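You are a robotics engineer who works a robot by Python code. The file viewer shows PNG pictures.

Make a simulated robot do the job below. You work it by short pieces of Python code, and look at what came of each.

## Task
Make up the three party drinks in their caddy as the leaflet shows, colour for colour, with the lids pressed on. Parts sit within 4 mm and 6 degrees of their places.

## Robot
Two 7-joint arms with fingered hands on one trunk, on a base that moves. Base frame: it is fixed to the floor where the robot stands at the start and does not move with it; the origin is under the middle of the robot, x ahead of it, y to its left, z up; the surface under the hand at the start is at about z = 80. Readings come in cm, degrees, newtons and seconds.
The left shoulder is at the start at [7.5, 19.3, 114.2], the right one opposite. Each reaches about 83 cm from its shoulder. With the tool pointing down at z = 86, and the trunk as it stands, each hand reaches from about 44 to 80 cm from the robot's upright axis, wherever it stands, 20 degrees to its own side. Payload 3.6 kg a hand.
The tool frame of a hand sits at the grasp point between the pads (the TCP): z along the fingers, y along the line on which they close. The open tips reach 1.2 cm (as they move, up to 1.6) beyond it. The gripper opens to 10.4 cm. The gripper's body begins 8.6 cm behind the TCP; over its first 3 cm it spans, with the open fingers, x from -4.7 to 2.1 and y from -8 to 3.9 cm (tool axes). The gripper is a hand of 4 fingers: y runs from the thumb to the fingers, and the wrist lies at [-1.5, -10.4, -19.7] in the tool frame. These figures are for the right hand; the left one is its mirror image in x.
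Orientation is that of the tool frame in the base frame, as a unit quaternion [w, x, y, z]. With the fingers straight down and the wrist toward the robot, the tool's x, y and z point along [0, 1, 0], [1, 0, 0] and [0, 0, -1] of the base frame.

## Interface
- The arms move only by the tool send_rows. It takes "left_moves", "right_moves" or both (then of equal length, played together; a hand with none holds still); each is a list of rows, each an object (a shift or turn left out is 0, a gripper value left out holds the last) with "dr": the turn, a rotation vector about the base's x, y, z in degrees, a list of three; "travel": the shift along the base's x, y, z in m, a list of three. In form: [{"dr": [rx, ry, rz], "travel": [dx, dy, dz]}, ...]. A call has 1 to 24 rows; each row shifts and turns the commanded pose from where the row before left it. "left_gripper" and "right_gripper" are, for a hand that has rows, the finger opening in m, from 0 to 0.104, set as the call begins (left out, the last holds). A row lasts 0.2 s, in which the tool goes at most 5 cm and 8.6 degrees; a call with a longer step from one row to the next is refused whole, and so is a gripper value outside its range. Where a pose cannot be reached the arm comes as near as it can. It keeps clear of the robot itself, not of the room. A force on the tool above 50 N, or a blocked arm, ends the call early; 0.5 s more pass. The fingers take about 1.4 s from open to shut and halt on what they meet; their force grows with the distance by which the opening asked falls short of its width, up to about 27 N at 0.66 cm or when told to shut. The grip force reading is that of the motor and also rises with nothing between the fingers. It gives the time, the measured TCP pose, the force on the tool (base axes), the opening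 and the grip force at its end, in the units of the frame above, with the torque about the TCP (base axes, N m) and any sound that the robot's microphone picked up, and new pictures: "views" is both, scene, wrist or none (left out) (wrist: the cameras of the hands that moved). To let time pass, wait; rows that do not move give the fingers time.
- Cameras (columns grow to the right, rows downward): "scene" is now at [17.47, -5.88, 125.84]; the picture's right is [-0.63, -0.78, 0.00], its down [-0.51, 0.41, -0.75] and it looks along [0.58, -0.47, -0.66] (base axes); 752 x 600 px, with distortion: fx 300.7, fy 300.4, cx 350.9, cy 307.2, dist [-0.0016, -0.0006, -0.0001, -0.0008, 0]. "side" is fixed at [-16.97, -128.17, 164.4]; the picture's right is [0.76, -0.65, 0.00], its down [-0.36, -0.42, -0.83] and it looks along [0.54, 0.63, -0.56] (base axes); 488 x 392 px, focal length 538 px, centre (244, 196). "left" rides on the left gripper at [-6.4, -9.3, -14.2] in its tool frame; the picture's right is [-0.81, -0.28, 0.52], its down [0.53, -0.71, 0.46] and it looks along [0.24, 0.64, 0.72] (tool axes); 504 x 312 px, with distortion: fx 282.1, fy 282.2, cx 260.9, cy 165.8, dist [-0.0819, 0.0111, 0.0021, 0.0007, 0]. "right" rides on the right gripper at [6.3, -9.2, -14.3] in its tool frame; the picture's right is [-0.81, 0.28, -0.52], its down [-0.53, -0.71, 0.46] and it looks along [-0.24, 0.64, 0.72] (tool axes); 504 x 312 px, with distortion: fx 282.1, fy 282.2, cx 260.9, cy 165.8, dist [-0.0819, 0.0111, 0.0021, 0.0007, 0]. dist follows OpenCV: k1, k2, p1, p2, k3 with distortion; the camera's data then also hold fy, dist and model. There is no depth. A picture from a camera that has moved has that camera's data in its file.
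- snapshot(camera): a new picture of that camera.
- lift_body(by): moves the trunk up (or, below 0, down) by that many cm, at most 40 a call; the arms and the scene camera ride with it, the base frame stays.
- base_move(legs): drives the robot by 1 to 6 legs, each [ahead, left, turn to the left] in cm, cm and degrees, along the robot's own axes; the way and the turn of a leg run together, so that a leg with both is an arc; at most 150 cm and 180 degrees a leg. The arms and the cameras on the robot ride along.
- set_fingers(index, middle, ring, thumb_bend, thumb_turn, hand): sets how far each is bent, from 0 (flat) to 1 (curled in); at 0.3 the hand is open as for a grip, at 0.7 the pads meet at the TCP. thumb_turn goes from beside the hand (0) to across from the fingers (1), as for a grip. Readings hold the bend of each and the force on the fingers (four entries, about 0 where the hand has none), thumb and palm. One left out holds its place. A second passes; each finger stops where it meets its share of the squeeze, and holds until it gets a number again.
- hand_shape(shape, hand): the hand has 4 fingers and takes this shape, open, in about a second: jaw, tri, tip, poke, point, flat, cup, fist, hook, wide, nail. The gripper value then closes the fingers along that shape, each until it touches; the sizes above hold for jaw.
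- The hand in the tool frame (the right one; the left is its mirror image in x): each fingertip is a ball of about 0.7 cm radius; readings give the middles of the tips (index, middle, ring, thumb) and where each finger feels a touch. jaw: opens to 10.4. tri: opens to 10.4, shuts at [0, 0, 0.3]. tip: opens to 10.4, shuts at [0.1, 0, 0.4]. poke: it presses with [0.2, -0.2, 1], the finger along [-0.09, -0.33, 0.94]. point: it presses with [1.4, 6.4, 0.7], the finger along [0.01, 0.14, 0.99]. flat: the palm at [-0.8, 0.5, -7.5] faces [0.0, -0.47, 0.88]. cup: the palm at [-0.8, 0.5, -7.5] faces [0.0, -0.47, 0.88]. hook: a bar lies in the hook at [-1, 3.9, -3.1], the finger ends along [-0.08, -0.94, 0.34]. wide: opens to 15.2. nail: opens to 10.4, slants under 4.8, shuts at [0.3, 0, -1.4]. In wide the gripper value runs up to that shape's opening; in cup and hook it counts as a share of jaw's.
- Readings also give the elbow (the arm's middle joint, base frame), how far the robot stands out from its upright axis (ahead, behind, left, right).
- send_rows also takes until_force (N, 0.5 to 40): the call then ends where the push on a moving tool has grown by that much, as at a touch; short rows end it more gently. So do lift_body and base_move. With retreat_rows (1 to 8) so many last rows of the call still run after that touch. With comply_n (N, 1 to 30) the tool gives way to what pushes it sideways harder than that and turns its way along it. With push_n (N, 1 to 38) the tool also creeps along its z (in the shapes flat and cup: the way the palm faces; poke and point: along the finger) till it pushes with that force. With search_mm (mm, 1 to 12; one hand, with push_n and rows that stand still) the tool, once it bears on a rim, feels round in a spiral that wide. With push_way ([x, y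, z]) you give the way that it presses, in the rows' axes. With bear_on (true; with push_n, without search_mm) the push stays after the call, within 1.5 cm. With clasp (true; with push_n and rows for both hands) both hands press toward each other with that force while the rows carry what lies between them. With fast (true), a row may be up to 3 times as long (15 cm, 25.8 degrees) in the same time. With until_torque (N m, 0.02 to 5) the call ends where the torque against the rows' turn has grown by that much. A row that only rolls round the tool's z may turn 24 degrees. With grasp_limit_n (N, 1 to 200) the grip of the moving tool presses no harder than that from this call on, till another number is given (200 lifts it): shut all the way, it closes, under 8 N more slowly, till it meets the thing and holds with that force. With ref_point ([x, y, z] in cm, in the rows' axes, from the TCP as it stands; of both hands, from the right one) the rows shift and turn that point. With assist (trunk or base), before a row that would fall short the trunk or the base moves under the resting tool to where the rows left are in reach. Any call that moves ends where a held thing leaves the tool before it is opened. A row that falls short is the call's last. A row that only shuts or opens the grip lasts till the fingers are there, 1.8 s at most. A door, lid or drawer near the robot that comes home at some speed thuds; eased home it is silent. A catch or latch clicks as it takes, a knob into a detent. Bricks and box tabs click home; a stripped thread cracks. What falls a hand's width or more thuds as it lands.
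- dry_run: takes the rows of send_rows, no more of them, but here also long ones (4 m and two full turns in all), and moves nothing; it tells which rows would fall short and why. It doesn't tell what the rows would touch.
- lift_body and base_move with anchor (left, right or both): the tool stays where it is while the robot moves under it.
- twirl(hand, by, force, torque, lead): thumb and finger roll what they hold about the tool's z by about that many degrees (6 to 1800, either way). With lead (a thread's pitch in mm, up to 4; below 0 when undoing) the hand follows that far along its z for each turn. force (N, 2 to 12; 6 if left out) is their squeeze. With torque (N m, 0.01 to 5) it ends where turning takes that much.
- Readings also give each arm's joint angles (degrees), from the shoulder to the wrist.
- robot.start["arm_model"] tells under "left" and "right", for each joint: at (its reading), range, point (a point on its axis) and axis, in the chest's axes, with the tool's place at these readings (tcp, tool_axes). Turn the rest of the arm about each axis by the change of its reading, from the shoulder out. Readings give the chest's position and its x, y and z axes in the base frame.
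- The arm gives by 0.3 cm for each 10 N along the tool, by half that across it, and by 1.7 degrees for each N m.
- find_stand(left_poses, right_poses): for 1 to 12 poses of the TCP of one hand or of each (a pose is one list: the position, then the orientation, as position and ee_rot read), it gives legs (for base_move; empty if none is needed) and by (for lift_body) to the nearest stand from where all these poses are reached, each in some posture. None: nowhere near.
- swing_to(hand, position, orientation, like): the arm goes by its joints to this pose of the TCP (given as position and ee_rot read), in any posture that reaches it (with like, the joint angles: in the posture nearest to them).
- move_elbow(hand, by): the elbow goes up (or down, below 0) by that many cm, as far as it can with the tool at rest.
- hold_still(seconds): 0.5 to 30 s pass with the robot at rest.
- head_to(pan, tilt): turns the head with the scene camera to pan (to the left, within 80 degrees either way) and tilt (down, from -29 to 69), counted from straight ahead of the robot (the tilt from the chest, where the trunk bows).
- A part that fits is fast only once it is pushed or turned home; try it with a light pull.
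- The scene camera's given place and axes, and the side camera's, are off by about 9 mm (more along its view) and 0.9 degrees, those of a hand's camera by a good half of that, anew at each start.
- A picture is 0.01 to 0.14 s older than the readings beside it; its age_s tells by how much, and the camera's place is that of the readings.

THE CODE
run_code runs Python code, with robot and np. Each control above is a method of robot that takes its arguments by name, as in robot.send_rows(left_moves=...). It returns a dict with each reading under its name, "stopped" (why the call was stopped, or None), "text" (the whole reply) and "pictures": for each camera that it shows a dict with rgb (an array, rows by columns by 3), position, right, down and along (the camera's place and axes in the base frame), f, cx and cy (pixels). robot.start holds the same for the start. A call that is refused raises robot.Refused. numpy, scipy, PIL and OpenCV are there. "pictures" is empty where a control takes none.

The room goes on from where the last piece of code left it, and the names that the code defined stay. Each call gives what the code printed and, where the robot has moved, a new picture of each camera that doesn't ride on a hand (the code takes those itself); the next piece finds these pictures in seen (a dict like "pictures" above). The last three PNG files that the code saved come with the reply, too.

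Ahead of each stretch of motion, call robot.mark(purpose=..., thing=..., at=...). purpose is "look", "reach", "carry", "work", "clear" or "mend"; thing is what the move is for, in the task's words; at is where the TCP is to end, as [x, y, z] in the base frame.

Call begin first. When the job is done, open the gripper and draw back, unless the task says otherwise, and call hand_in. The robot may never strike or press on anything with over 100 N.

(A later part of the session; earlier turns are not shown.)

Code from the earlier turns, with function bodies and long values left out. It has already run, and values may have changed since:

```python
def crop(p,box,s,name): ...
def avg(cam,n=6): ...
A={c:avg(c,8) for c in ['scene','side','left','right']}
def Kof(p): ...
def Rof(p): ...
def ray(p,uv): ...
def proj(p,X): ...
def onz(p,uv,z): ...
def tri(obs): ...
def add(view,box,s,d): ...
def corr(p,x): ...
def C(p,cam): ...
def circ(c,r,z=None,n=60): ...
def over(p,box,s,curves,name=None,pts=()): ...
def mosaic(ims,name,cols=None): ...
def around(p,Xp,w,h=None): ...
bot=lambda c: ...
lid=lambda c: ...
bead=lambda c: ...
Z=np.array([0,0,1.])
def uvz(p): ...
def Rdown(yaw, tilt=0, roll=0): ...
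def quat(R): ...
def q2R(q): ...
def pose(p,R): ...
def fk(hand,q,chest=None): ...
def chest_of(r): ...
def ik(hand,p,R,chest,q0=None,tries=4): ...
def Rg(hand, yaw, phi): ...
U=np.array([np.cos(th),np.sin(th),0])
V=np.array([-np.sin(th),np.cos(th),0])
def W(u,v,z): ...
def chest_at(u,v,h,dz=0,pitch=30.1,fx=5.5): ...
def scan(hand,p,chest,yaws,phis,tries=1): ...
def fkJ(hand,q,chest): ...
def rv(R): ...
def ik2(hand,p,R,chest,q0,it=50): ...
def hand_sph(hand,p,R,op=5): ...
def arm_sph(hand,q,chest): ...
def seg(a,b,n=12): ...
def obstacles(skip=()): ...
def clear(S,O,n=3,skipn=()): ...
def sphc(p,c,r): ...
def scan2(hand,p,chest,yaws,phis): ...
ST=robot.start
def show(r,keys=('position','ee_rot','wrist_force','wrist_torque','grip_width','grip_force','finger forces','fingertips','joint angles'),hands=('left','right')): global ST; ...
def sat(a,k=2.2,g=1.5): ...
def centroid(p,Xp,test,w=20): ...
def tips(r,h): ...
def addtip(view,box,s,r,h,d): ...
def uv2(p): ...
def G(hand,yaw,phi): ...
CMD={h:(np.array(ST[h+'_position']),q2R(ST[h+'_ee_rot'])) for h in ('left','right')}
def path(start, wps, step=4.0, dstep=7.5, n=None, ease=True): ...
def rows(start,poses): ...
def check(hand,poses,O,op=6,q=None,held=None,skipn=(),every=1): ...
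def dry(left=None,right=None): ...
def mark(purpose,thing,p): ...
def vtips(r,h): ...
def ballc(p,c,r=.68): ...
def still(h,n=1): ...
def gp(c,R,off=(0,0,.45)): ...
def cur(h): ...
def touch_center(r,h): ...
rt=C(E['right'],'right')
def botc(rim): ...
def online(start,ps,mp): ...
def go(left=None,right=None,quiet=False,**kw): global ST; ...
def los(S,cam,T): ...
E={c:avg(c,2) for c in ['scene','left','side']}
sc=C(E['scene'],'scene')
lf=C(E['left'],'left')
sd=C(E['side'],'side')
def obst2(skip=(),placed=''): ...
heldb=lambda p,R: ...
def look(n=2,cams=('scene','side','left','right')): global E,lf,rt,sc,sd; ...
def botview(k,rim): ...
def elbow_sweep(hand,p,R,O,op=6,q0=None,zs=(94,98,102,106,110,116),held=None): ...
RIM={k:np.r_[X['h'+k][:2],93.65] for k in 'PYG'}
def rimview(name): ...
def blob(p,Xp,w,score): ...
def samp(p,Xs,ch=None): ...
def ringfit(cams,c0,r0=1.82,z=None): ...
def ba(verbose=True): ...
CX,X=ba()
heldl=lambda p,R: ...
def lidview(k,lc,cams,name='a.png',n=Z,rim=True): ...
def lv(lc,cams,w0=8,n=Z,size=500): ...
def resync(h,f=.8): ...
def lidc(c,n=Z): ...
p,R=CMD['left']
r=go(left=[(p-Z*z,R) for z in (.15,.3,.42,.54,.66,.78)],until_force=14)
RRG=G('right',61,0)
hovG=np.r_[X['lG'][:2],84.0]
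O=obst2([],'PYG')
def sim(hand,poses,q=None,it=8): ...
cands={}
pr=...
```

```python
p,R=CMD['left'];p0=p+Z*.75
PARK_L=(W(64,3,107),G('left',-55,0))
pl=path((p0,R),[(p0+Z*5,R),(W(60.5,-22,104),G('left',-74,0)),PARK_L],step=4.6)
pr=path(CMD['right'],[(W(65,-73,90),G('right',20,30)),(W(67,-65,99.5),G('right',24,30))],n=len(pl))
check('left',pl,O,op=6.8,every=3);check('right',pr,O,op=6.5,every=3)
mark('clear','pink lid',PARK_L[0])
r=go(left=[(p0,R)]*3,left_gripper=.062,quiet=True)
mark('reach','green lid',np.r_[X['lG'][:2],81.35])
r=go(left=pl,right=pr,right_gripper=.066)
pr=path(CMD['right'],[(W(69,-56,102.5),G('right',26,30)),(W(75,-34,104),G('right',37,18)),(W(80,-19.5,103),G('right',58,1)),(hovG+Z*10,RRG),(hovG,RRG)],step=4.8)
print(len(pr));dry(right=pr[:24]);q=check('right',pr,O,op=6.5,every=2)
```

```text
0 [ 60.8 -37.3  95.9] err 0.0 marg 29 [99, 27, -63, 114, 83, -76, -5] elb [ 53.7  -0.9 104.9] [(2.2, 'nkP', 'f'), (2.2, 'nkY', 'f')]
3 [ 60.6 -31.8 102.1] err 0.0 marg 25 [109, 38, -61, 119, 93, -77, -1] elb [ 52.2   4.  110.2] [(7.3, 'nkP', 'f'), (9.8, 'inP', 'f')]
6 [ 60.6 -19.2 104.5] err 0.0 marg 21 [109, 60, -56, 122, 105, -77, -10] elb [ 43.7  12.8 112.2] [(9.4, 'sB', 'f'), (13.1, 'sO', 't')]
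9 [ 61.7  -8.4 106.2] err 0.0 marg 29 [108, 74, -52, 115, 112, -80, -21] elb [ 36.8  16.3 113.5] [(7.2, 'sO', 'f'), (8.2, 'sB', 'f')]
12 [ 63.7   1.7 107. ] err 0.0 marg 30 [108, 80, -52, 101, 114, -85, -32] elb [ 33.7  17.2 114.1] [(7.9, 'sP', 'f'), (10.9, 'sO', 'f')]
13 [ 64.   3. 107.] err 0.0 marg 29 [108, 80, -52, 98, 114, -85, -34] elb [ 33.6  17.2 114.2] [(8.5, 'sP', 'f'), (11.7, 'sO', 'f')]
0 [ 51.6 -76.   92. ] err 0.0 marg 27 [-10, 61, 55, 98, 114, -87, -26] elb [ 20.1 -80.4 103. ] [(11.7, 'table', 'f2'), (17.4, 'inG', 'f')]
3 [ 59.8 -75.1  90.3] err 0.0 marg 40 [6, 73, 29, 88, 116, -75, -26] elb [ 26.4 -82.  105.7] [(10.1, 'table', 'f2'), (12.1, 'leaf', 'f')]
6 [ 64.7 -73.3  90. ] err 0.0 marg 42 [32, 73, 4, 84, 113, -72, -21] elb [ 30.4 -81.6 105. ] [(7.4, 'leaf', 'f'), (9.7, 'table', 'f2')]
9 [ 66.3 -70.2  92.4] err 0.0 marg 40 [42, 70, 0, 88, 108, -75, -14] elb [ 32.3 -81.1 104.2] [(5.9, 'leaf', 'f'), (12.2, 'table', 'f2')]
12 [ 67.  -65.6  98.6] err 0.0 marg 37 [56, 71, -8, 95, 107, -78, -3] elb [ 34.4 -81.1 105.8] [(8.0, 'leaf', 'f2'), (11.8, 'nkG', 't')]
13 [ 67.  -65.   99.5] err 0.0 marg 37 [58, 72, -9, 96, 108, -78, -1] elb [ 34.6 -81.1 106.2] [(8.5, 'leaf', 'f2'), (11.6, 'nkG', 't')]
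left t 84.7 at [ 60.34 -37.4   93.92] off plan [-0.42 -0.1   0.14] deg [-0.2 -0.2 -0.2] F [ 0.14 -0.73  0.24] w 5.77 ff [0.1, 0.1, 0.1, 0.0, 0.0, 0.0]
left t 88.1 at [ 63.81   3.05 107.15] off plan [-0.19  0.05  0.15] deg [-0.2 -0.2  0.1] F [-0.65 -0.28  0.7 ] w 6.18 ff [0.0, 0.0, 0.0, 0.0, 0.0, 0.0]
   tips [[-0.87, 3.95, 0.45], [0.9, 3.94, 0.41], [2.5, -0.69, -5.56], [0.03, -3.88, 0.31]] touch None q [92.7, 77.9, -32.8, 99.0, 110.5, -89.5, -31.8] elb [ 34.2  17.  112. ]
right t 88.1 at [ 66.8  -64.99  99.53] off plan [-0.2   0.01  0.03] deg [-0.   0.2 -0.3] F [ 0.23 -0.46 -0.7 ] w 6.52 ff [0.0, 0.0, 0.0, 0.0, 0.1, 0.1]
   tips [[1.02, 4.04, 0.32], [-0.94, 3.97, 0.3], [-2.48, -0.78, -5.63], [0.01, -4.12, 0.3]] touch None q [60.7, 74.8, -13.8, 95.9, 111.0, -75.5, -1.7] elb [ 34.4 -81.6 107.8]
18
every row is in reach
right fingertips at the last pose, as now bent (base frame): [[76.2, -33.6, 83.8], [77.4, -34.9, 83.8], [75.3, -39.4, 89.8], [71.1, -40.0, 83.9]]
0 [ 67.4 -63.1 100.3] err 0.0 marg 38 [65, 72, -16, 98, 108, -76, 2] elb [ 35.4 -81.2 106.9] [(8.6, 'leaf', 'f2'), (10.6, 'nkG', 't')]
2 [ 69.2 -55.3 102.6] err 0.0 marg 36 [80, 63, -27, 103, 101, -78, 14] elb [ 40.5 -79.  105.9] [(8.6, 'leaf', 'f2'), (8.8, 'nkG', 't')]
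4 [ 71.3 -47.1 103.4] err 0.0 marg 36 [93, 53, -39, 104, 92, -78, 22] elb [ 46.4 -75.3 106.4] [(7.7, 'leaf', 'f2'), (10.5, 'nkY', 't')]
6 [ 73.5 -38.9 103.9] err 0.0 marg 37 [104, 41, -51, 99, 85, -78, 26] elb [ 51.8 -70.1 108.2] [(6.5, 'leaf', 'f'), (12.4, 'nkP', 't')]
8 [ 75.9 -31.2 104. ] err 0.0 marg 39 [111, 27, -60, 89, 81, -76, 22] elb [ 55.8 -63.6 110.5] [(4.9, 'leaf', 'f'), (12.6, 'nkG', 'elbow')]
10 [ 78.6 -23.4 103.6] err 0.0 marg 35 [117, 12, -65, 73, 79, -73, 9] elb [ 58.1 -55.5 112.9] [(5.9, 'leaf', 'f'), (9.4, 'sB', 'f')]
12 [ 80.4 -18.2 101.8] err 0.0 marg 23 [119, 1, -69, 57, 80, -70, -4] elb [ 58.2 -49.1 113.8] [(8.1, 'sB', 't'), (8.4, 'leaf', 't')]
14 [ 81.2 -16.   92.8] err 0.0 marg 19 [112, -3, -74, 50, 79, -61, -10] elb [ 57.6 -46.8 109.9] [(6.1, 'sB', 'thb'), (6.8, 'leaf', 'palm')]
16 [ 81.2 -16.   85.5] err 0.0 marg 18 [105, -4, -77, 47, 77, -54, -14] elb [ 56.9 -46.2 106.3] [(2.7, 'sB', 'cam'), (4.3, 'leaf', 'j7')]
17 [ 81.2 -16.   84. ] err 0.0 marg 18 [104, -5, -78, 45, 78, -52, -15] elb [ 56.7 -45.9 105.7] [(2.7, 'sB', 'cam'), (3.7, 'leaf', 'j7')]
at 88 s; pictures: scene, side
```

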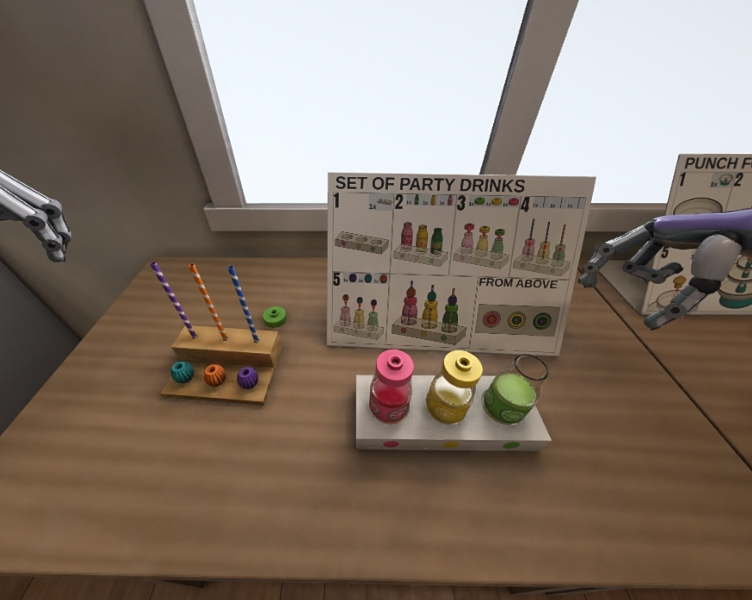

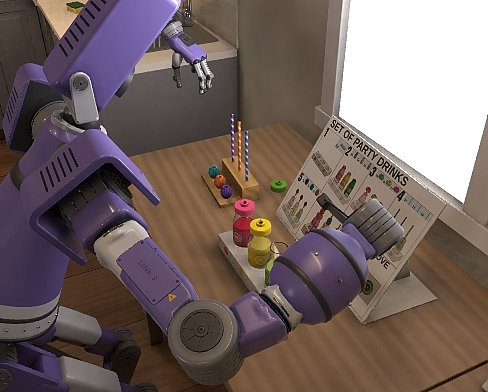

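```python
def obst3(skip=(),lids='PYG',straws=''):
    O=obst2(skip,'PYG')
    for k in lids: O['nk'+k]=(np.vstack([circ(RIM[k],2.2,93.8,16),circ(RIM[k],.8,94.4,6),circ(RIM[k],2.2,92.6,12)]),.15)
    for k in straws: O['st'+k]=(seg(RIM[k],RIM[k]+Z*7.5),.4)
    return O
O=obst3(lids='PY')
pr=path(CMD['right'],[(W(69,-56,102.5),G('right',26,30)),(W(74.5,-34,104),G('right',37,18)),(W(80,-19.5,103),G('right',58,1)),(hovG+Z*11,RRG),(hovG+Z*7,RRG)],step=4.8)
r=go(right=pr)
S=hand_sph('right',*cur('right'),6.5)+arm_sph('right',r['right_joint angles'],chest_of(r));print(clear(S,O,6))
print('pred');check('right',path(cur('right'),[(np.r_[X['lG'][:2],81.3],RRG)],n=3),O,op=6.5)
look(2)
cv=lambda c:[sphc(c,cc,rr) for cc,rr,n in S]
mosaic([over(sc,(150,130,650,450),2,cv(sc)),over(sd,(130,90,380,290),3.2,cv(sd))],'a.png')
mosaic([over(rt,(0,0,504,312),2,lidc(X['lG'])+[seg(X['sB_b'],X['sB_t'])]),over(lf,(0,0,504,312),2,[])],'b.png',1)
```

```text
right t 91.9 at [ 81.27 -15.94  91.26] off plan [0.04 0.03 0.26] deg [ 0.2 -0.1 -0.3] F [ 0.42  0.74 -0.5 ] w 6.52 ff [0.0, 0.0, 0.0, 0.0, 0.0, 0.0]
   tips [[1.02, 4.04, 0.32], [-0.94, 3.97, 0.3], [-2.48, -0.78, -5.63], [0.01, -4.12, 0.3]] touch None q [113.6, -3.1, -82.1, 49.1, 85.8, -55.2, -10.3] elb [ 57.7 -46.9 110.6]
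[(5.2, 'sB', 'cam'), (6.2, 'leaf', 'palm'), (7.6, 'rack', 't'), (8.4, 'sO', 'palm'), (9.8, 'nkY', 'elbow'), (10.7, 'sP', 'kn')]
pred
0 [ 81.3 -16.   87.9] err 0.0 marg 19 [110, -4, -82, 48, 83, -53, -12] elb [ 57.4 -46.6 108.6] [(3.3, 'sB', 'cam'), (5.0, 'leaf', 'palm')]
1 [ 81.2 -16.   84.6] err 0.0 marg 18 [106, -5, -82, 45, 82, -50, -14] elb [ 56.9 -46.1 106.8] [(2.7, 'sB', 'cam'), (3.9, 'leaf', 'j7')]
2 [ 81.2 -16.   81.3] err 0.0 marg 16 [103, -6, -82, 41, 81, -48, -17] elb [ 56.2 -45.2 105.1] [(2.5, 'leaf', 'wrist'), (2.7, 'sB', 'cam')]
at 92 s; pictures: scene, side, a.png, b.png
```

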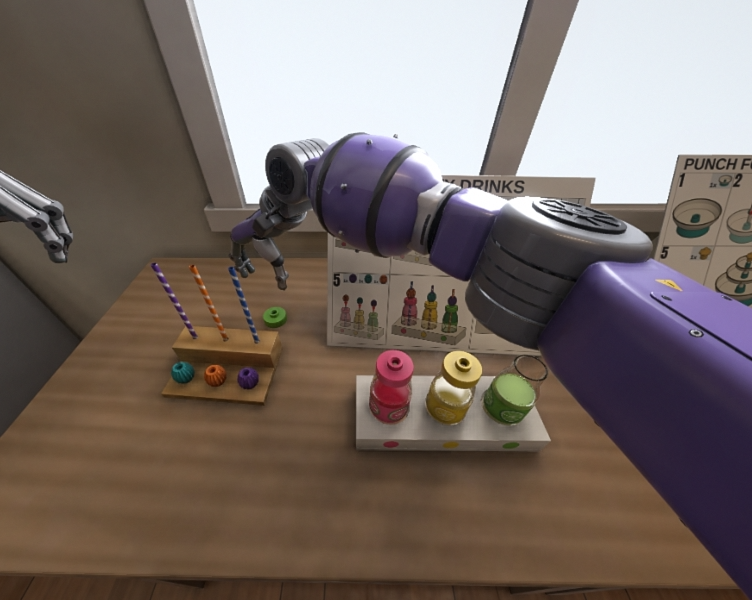

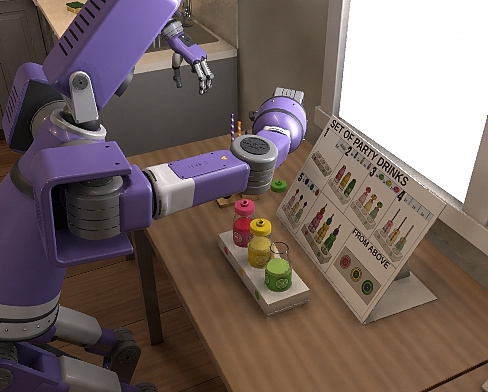

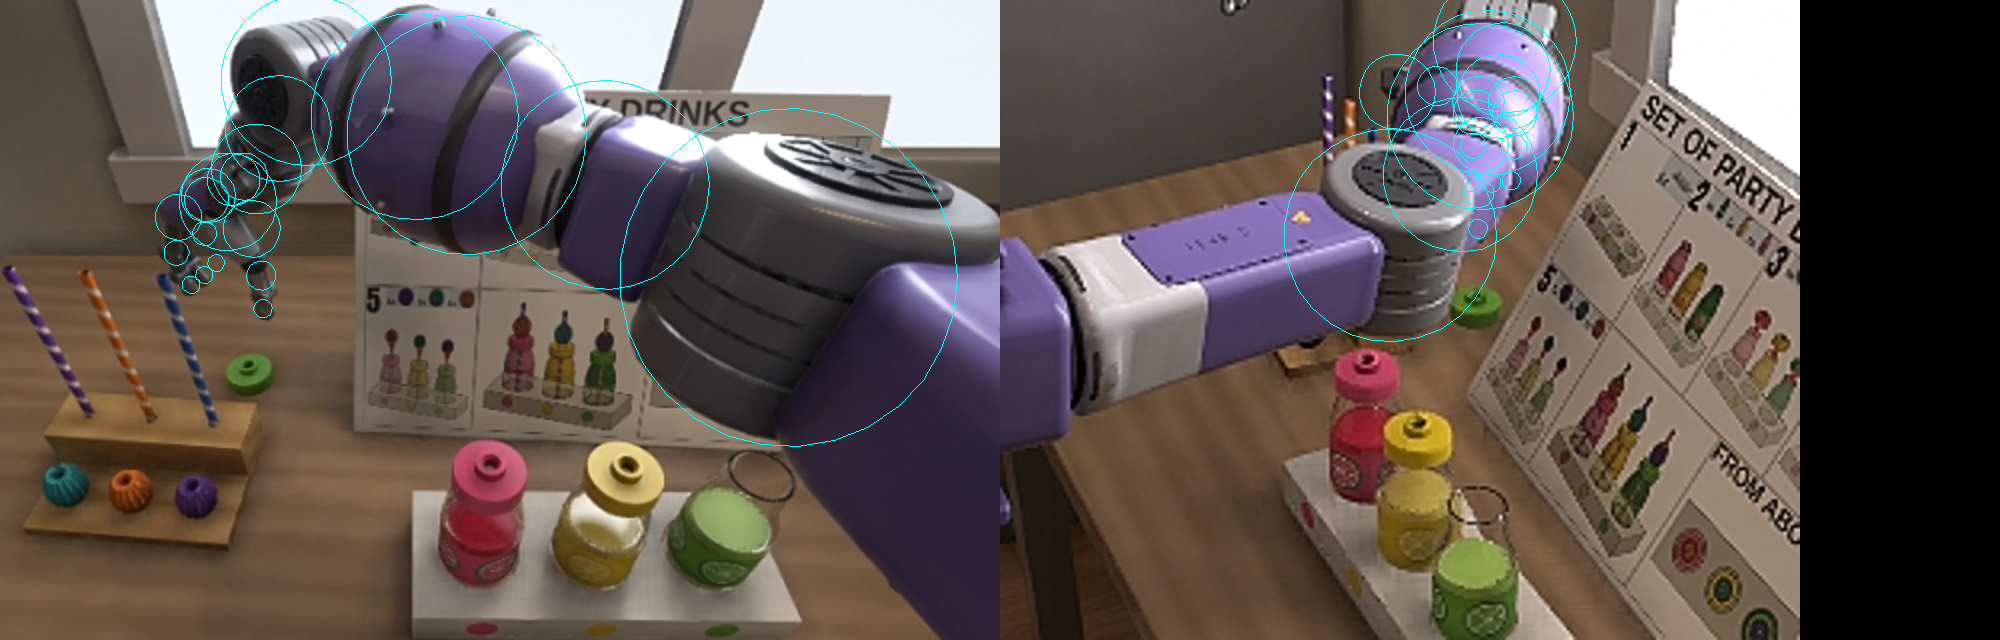

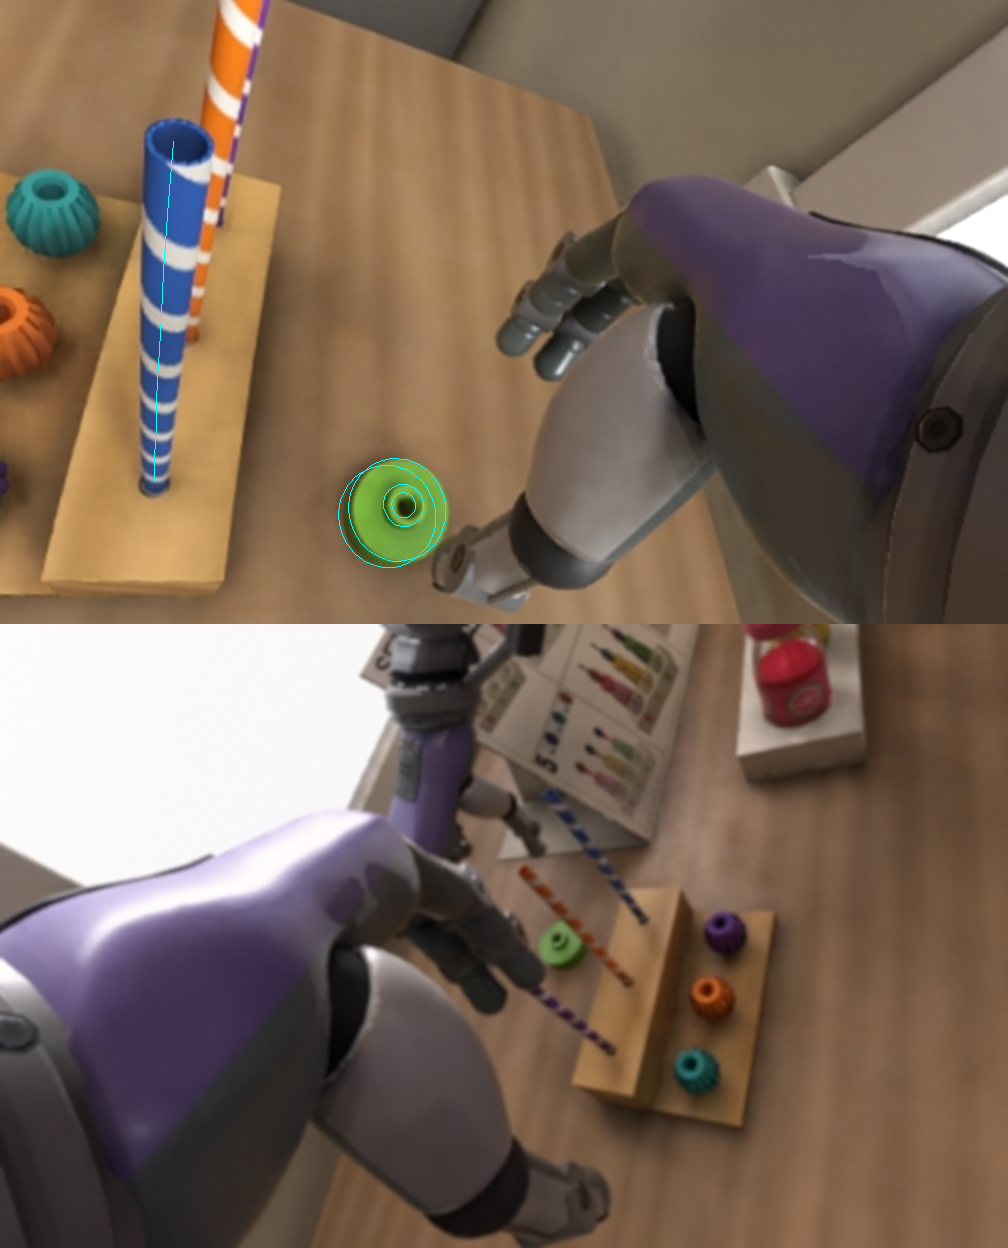

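```python
E5=E
p,R=CMD['right'];pg=np.r_[X['lG'][:2],81.35]
r=go(right=path(CMD['right'],[(pg+Z*1.2,R)],step=2.5),quiet=True)
dz=cur('right')[0]-CMD['right'][0];print(uv2(dz))
p=CMD['right'][0]-dz*.6
r=go(right=[(p-Z*z,R) for z in (.5,.9,1.15)],until_force=2)
S=hand_sph('right',*cur('right'),6.5)+arm_sph('right',r['right_joint angles'],chest_of(r));print(clear(S,O,6))
```

```text
right t 93.4 at [ 81.21 -16.05  82.63] off plan [-0.01 -0.08  0.08] deg [ 0.3  0.  -0.3] F [ 0.89  0.14 -0.3 ] w 6.52 ff [0.0, 0.0, 0.0, 0.0, 0.1, 0.0]
[-0.01 -0.08  0.08]
right t 94.5 at [ 81.26 -15.9   81.51] off plan [0.02 0.02 0.16] deg [ 0.3  0.  -0.2] F [-0.03  0.1   0.  ] w 6.52 ff [0.1, 0.1, 0.1, 0.0, 0.0, 0.0]
   tips [[1.02, 4.04, 0.32], [-0.94, 3.97, 0.3], [-2.48, -0.78, -5.63], [0.01, -4.12, 0.3]] touch None q [103.4, -6.3, -82.1, 40.9, 82.5, -47.7, -17.6] elb [ 56.4 -45.  105. ]
[(2.5, 'leaf', 'wrist'), (2.7, 'sB', 'cam'), (3.1, 'table', 'f2'), (4.3, 'rack', 't2'), (4.8, 'nkY', 'elbow'), (4.8, 'nkP', 'fore')]
at 95 s; pictures: scene, side
```

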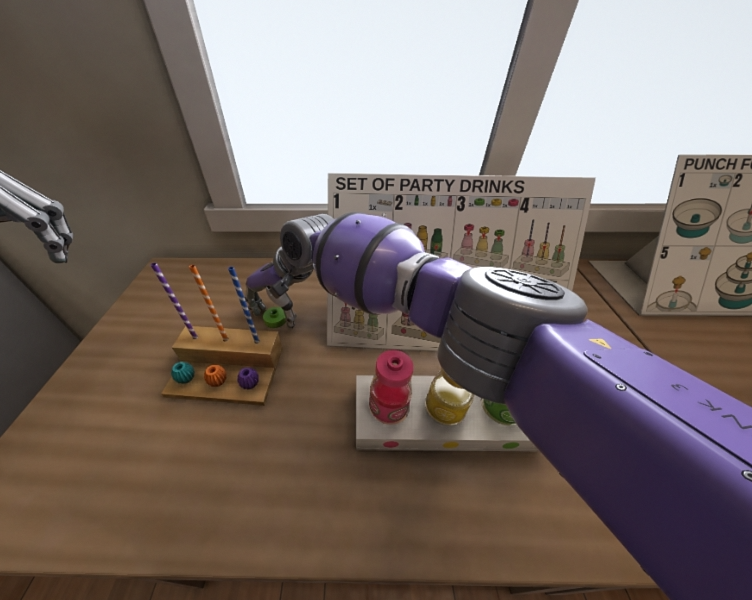

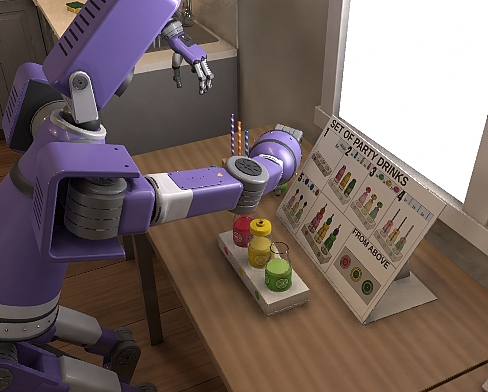

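```python
p,R=CMD['right']
r=go(right=[(p-Z*.13,R)],right_gripper=0.0,grasp_limit_n=22,quiet=True)
r=go(right=still('right'),right_gripper=0.0,grasp_limit_n=22)
inh=cur('right')[1].T@(X['lG']-cur('right')[0]);print(inh)
T=r['right_touch'];inh[1]=((T[0][1]+T[1][1])/2+.1+T[3][1])/2;print(inh)
look(2,('right',));mosaic(lv(cur('right')[0]+cur('right')[1]@inh,[rt]),'a.png')
p,R=CMD['right'];R2=G('right',72,0)
tg=RIM['G']+Z*(1.95+1.1)-R2@inh
pr=path(CMD['right'],[(p+Z*13,R),(W(79.5,-21,103),G('right',61,0)),(W(70,-38,103),G('right',65,0)),(tg+Z*3+V*2+U*1.2,G('right',71,0)),(tg,R2)],step=4.7)
print(len(pr));dry(right=pr);q=check('right',pr,obst3(lids='PY'),op=4.2,held=heldl,every=2)
```

```text
right t 95.2 at [ 81.36 -15.94  81.29] off plan [ 0.12 -0.02  0.07] deg [ 0.3  0.  -0.3] F [ 0.57 -0.57 -0.1 ] w 5.13 ff [0.1, 0.0, 0.0, 0.1, 0.0, 0.0]
right t 96.2 at [ 81.36 -15.94  81.29] off plan [ 0.12 -0.02  0.07] deg [ 0.3  0.  -0.3] F [ 0.06  0.2  -0.02] w 3.79 ff [8.7, 9.2, 0.0, 0.0, 17.2, 0.1]
   tips [[0.91, 2.4, 0.38], [-0.86, 2.65, 0.39], [-2.53, -0.69, -5.81], [0.04, -2.85, 0.28]] touch [[0.71, 1.98, 0.39], [-0.71, 2.13, 0.37], None, [0.03, -2.35, 0.14]] q [103.3, -6.4, -82.1, 40.7, 82.5, -47.7, -17.7] elb [ 56.3 -45.2 105.2]
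[ 0.10202191 -0.09003627 -0.59784068]
[ 0.10202191 -0.0975     -0.59784068]
17
every row is in reach
right fingertips at the last pose, as now bent (base frame): [[44.6, -65.5, 95.8], [46.2, -66.4, 95.8], [45.7, -70.0, 102.0], [42.4, -70.4, 95.9]]
0 [ 81.2 -15.9  83.4] err 0.1 marg 17 [105, -5, -81, 44, 82, -50, -16] elb [ 56.6 -45.7 106.1] [(1.8, 'table', 'lid'), (2.6, 'sB', 'cam')]
2 [ 81.2 -15.9  91.5] err 0.1 marg 19 [112, -3, -78, 49, 82, -57, -11] elb [ 57.6 -46.8 110. ] [(5.4, 'sB', 'cam'), (6.3, 'leaf', 'palm')]
4 [ 80.7 -17.7  99.9] err 0.1 marg 23 [119, 0, -74, 55, 84, -66, -7] elb [ 58.1 -48.9 113.9] [(6.6, 'sB', 'lid'), (8.3, 'leaf', 't')]
6 [ 78.6 -23.1 103. ] err 0.1 marg 34 [120, 12, -71, 71, 85, -70, -3] elb [ 58.1 -55.1 114.4] [(6.3, 'leaf', 'f'), (7.8, 'sB', 'lid')]
8 [ 74.6 -30.2 103. ] err 0.1 marg 42 [117, 27, -69, 90, 87, -73, -1] elb [ 56.1 -63.  113.1] [(6.9, 'leaf', 'f'), (11.5, 'sB', 'f2')]
10 [ 70.1 -37.8 103. ] err 0.1 marg 39 [114, 42, -65, 105, 92, -74, -2] elb [ 52.1 -70.4 112.4] [(9.5, 'nkP', 'lid'), (10.5, 'leaf', 'f')]
12 [ 65.9 -45.  102. ] err 0.1 marg 29 [110, 57, -62, 115, 100, -74, -10] elb [ 46.2 -76.4 111.7] [(6.7, 'nkY', 'lid'), (8.6, 'nkP', 'lid')]
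14 [ 62.  -51.4  99.3] err 0.1 marg 23 [102, 72, -58, 120, 107, -71, -23] elb [ 39.2 -80.5 111.5] [(4.3, 'nkG', 'lid'), (4.4, 'nkY', 'f')]
16 [ 60.6 -53.8  96. ] err 0.1 marg 21 [95, 78, -59, 122, 108, -66, -31] elb [ 36.  -81.7 111.4] [(1.0, 'nkG', 'lid'), (2.9, 'nkY', 'f')]
at 96 s; pictures: scene, side, a.png
```

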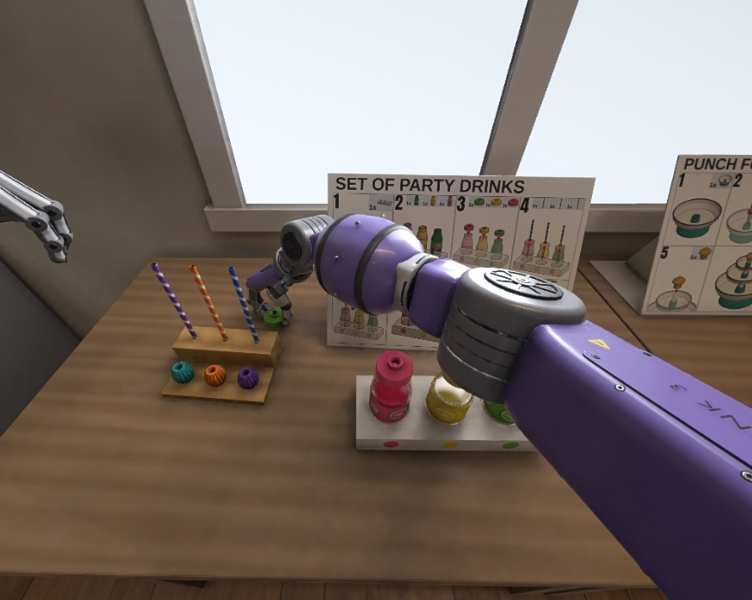

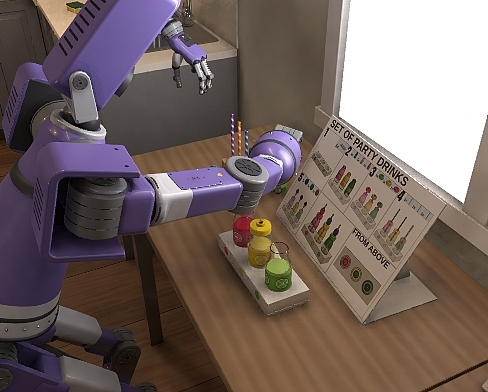

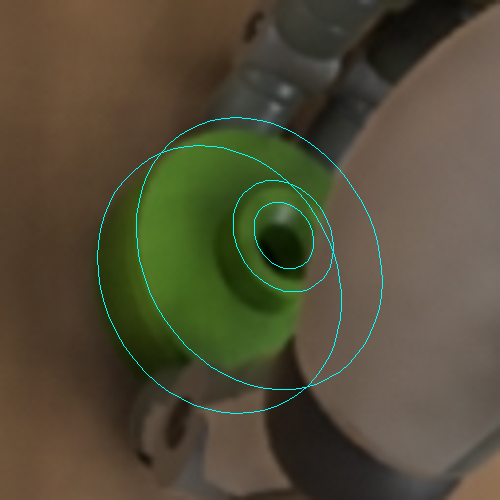

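```python
mark('carry','green lid',tg)
r=go(right=pr)
look(4)
lc=cur('right')[0]+cur('right')[1]@inh;print(uv2(lc),uv2(RIM['G']))
lidview('G',lc,[sc,sd,rt])
```

```text
right t 100.1 at [ 60.59 -54.05  96.19] off plan [ 0.02 -0.24  0.19] deg [ 0.1 -0.  -0.3] F [-0.05  0.19 -0.3 ] w 3.4 ff [11.4, 12.0, 0.0, 0.0, 21.8, 0.1]
   tips [[0.94, 2.32, 0.4], [-0.74, 2.48, 0.4], [-2.46, -0.33, -6.58], [-0.03, -2.86, 0.31]] touch [[0.79, 1.94, 0.38], [-0.66, 2.11, 0.23], None, [0.03, -2.42, 0.26]] q [105.9, 79.1, -70.3, 121.8, 109.4, -63.9, -32.0] elb [ 35.7 -82.  112.9]
[ 60.46 -54.12  96.79] [ 60.44 -53.88  93.55]
at 100 s; pictures: scene, side, a.png
```

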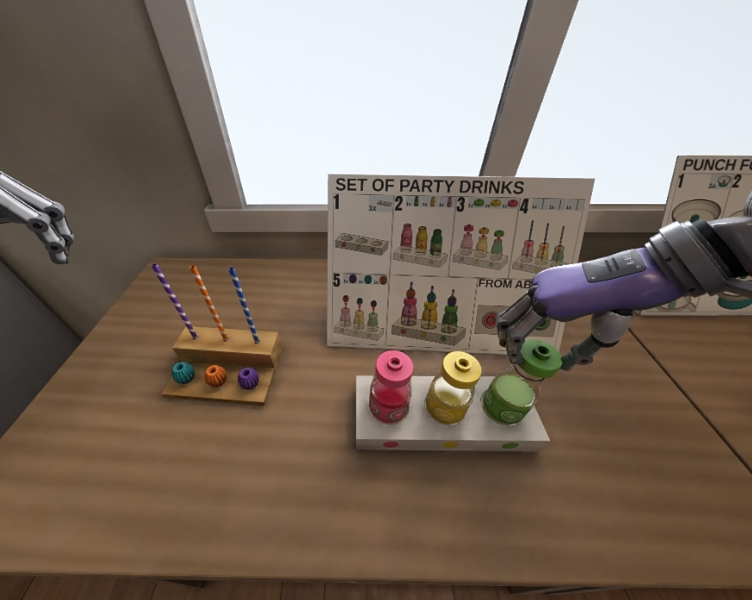

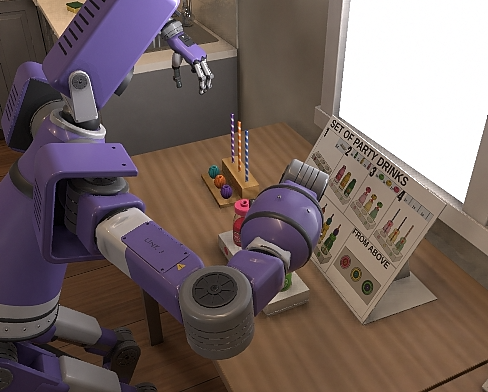

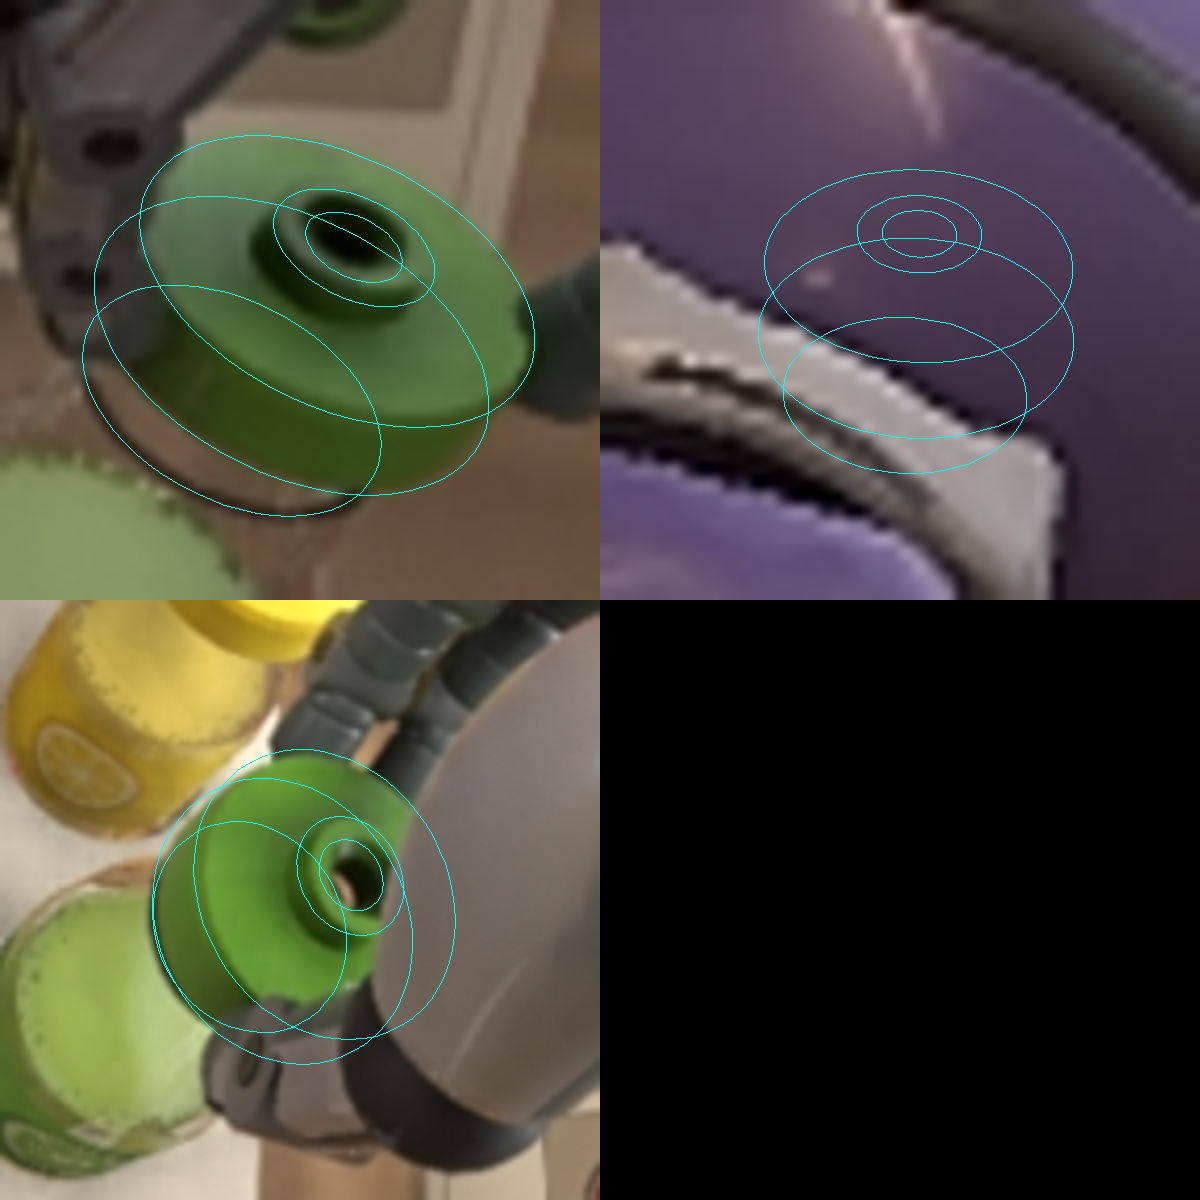

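```python
p,R=CMD['right'];p1=p-U*.12+V*.23
mark('work','green lid',p1-Z*2.2)
r=go(right=[(p1-Z*z,R) for z in (.35,.8,1.2,1.55,1.85,2.1,2.35,2.55,2.75,2.9,3.05)],until_force=13)
look(3)
lc=cur('right')[0]+cur('right')[1]@inh;print(uv2(lc),uv2(RIM['G']))
mosaic(lv(RIM['G']+Z*.93,[sc,rt]),'a.png')
```

```text
right t 103.0 at [ 60.61 -53.59  93.85] off plan [ 0.16 -0.01  0.9 ] deg [ 0.  -0.4 -0.5] F [ 0.36 -1.66  3.  ] w 3.42 ff [10.6, 13.1, 0.1, 0.0, 22.3, 0.0]
   tips [[0.94, 2.32, 0.4], [-0.8, 2.51, 0.28], [-2.46, -0.33, -6.58], [-0.03, -2.86, 0.31]] touch [[0.68, 1.89, 0.44], [-0.73, 2.1, 0.32], None, [0.01, -2.44, 0.28]] q [102.5, 79.3, -71.4, 122.6, 106.7, -60.1, -32.7] elb [ 35.6 -82.  112.3]
   ['heard: snap', "stopped in row 11 (right hand): the force on the tool changed by as much as was asked; the commanded pose now lies on the row's line, as far along as the tool got"]
[ 60.48 -53.65  94.45] [ 60.44 -53.88  93.55]
at 103 s; pictures: scene, side, a.png
```

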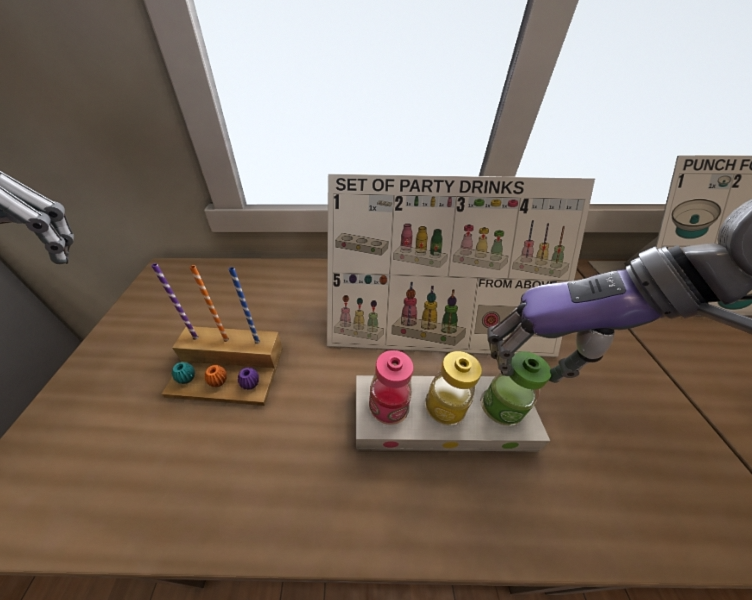

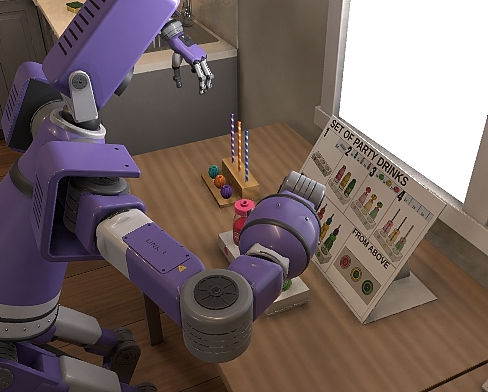

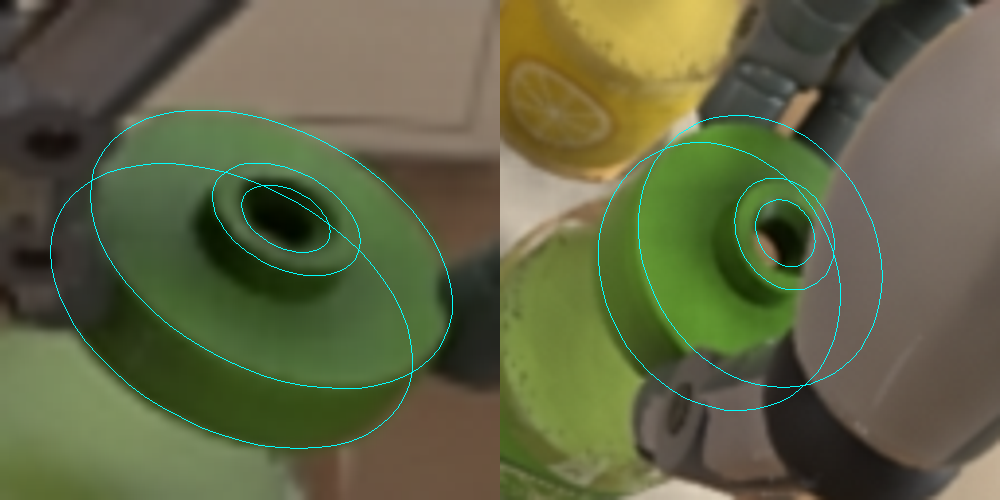

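```python
def camat(hand,p,R):
    c=dict(A[hand]);R0=q2R(robot.start[hand+'_ee_rot']);p0=np.array(robot.start[hand+'_position']);M=R@R0.T
    c['position']=p+M@(np.array(c['position'])-p0)
    for k in ('right','down','along'): c[k]=M@np.array(c[k])
    return C(c,hand)
O=obst3(straws='PYG')
for u,v,z,yw,ph in [(54,-72,98,25,45),(56,-72,97,30,55),(58,-72,98,35,55),(55,-72,100,25,40),(58,-70,98,30,60),(60,-72,97,35,60)]:
    Rp=G('right',yw,ph);pp=W(u,v,z);pr=path(CMD['right'],[(CMD['right'][0]+Z*4.5,CMD['right'][1]),(pp,Rp)])
    Q,e=sim('right',pr);q=Q[-1];c=camat('right',pp,Rp)
    S=hand_sph('right',pp,Rp)+arm_sph('right',q,chest_of(ST))
    print((u,v,z,yw,ph),'%.1f'%e,np.round(q),'cam',uvz(c['position']),[np.round(proj(c,RIM[k]+Z*h)[0]).astype(int).tolist() for k in 'GP' for h in (1,11)],'los',[los(S,sd,RIM[k]+Z*h)[0] for k in 'GP' for h in (1,8)],clear(S,O,2))
```

```text
(54, -72, 98, 25, 45) 0.1 [104. 103. -83.  94. 150. -74. -32.] cam [ 48.2 -81.5 112.5] [[189, 125], [151, 45], [128, 98], [92, 36]] los [2.6, 6.1, 10.0, 13.1] [(14.1, 'nkG', 'f'), (15.4, 'stG', 'f')]
(56, -72, 97, 30, 55) 0.1 [ 94.  93. -79.  80. 157. -84. -35.] cam [ 52.3 -84.  110.2] [[197, 137], [148, 63], [150, 115], [111, 60]] los [6.8, 10.2, 11.5, 14.3] [(13.4, 'nkG', 'f'), (14.9, 'inG', 'f')]
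(58, -72, 98, 35, 55) 0.1 [ 90.  86. -69.  72. 153. -91. -33.] cam [ 55.3 -84.3 111.2] [[200, 146], [151, 74], [160, 116], [121, 63]] los [6.8, 10.1, 10.4, 13.5] [(13.4, 'nkG', 'f'), (14.6, 'stG', 'f')]
(55, -72, 100, 25, 40) 0.1 [104. 103. -78.  96. 145. -74. -27.] cam [ 48.7 -80.3 115. ] [[182, 135], [150, 57], [120, 98], [86, 35]] los [0.3, 3.4, 7.8, 10.6] [(14.6, 'nkG', 'f'), (15.2, 'stG', 'f')]
(58, -70, 98, 30, 60) 0.1 [ 87.  89. -69.  78. 159. -84. -31.] cam [ 54.8 -83.  110.4] [[204, 164], [147, 95], [159, 140], [115, 90]] los [6.7, 10.2, 10.9, 13.9] [(11.8, 'nkG', 'f'), (12.8, 'stG', 'f')]
(60, -72, 97, 35, 60) 0.1 [ 87.  78. -64.  62. 153. -96. -32.] cam [ 58.  -85.2 109.4] [[189, 157], [133, 88], [156, 130], [114, 80]] los [7.1, 10.2, 10.2, 13.5] [(12.7, 'leaf', 'f2'), (13.2, 'nkG', 'f')]
at 103 s; pictures: none, as the robot has not moved
```

```python
p,R=CMD['right']
PARK_R=(W(56,-71,97.5),G('right',30,50))
mark('clear','green lid',PARK_R[0])
r=go(right=still('right',3),right_gripper=.062,quiet=True)
pr=path(CMD['right'],[(p+Z*4.2,R),(W(59,-61,99),G('right',56,18)),PARK_R])
RS=G('left',-60,0)
pl=path(CMD['left'],[(X['sO_t']+Z*5.5-U*2+V*3,RS),(X['sO_t']+Z*3.0,RS)],n=len(pr))
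check('right',pr,obst3(),op=6.2,every=4);check('left',pl,obst3(),op=5,every=4);dry(left=pl,right=pr)
mark('reach','orange straw',X['sO_t']-Z*1)
r=go(left=pl,right=pr,left_gripper=.024)
look(4)
LID={k:RIM[k]+Z*.93 for k in 'PYG'}
mosaic(sum([lv(LID[k],[sc,sd,rt],6.5,size=420) for k in 'PYG'],[]),'a.png',3)
def strawc(t,b): return [circ(t,.4),seg(t,b)]
cs=sum([strawc(X['s%s_t'%k],X['s%s_b'%k]) for k in 'POB'],[])
mosaic([over(lf,(170,120,420,312),4,cs),over(sc,(130,215,280,360),5.3,cs)],'b.png')
```

```text
right t 104.7 at [ 60.42 -53.66  93.8 ] off plan [-0.03 -0.07 -0.05] deg [0.3 0.  0. ] F [ 0.17 -0.01  0.88] w 6.27 ff [0.0, 0.1, 0.0, 0.0, 0.1, 0.0]
0 [ 60.5 -53.6  96.2] err 0.0 marg 21 [104, 79, -68, 122, 109, -64, -31] elb [ 36.  -81.7 112.6] [(1.5, 'nkG', 't'), (2.1, 'nkY', 'f')]
4 [ 59.1 -60.7  99. ] err 0.0 marg 33 [99, 86, -61, 110, 124, -73, -29] elb [ 32.2 -82.7 113.6] [(4.2, 'nkG', 'f'), (7.3, 'inG', 'f')]
8 [ 57.1 -67.8  98.4] err 0.0 marg 20 [99, 93, -73, 94, 144, -77, -33] elb [ 28.4 -83.1 114.5] [(9.2, 'nkG', 'f'), (11.5, 'inG', 'f')]
11 [ 56.  -71.   97.5] err 0.0 marg 14 [132, 96, -109, 86, 149, -81, -30] elb [ 27.2 -83.1 113. ] [(12.3, 'nkG', 'f'), (13.9, 'inG', 'f')]
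0 [ 64.4   2.3 107. ] err 0.0 marg 26 [96, 77, -37, 99, 110, -89, -32] elb [ 35.   16.8 112.5] [(8.5, 'sP', 'f'), (11.7, 'sO', 'f')]
4 [ 67.6  -3.2 106.6] err 0.0 marg 29 [108, 70, -51, 99, 108, -85, -27] elb [ 39.1  15.3 113. ] [(5.3, 'sP', 'f'), (6.6, 'sO', 'f')]
8 [ 70.5  -7.9 105.4] err 0.0 marg 33 [112, 62, -58, 97, 105, -81, -25] elb [ 42.8  13.4 113.1] [(3.7, 'sO', 'f'), (4.8, 'sP', 't')]
11 [ 72.  -10.1 103.3] err 0.0 marg 37 [111, 59, -61, 96, 103, -78, -24] elb [ 44.2  12.4 112.5] [(2.7, 'sB', 'f'), (3.0, 'sO', 't')]
every row is in reach
left fingertips at the last pose, as now bent (base frame): [[66.5, -32.9, 102.9], [68.3, -32.5, 102.9], [68.7, -27.6, 108.9], [65.5, -25.1, 103.0]]
right fingertips at the last pose, as now bent (base frame): [[38.5, -81.7, 97.8], [38.7, -82.7, 96.6], [35.8, -89.3, 99.1], [31.2, -84.1, 97.2]]
left t 107.6 at [ 71.95  -9.94 103.23] off plan [-0.01  0.12 -0.03] deg [-0.2 -0.4  0.1] F [ 0.69 -0.23 -1.1 ] w 2.39 ff [0.1, 0.0, 0.0, 0.1, 0.0, 0.1]
   tips [[-0.87, 1.81, 0.38], [0.88, 1.95, 0.35], [2.5, -0.69, -5.56], [0.01, -2.0, 0.27]] touch None q [97.3, 53.2, -39.8, 96.4, 93.8, -87.9, -22.7] elb [ 45.6  11.2 108. ]
right t 107.6 at [ 55.86 -70.96  97.53] off plan [-0.14  0.04  0.03] deg [ 0.2  0.  -0.3] F [-0.28  0.65 -0.5 ] w 6.27 ff [0.0, 0.1, 0.1, 0.0, 0.0, 0.0]
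   tips [[0.83, 3.78, 0.34], [-0.88, 3.82, 0.39], [-2.55, -0.66, -5.58], [0.02, -3.86, 0.27]] touch None q [92.4, 95.8, -74.6, 86.5, 154.2, -78.6, -34.1] elb [ 27.4 -83.3 115.1]
at 108 s; pictures: scene, side, a.png, b.png
```

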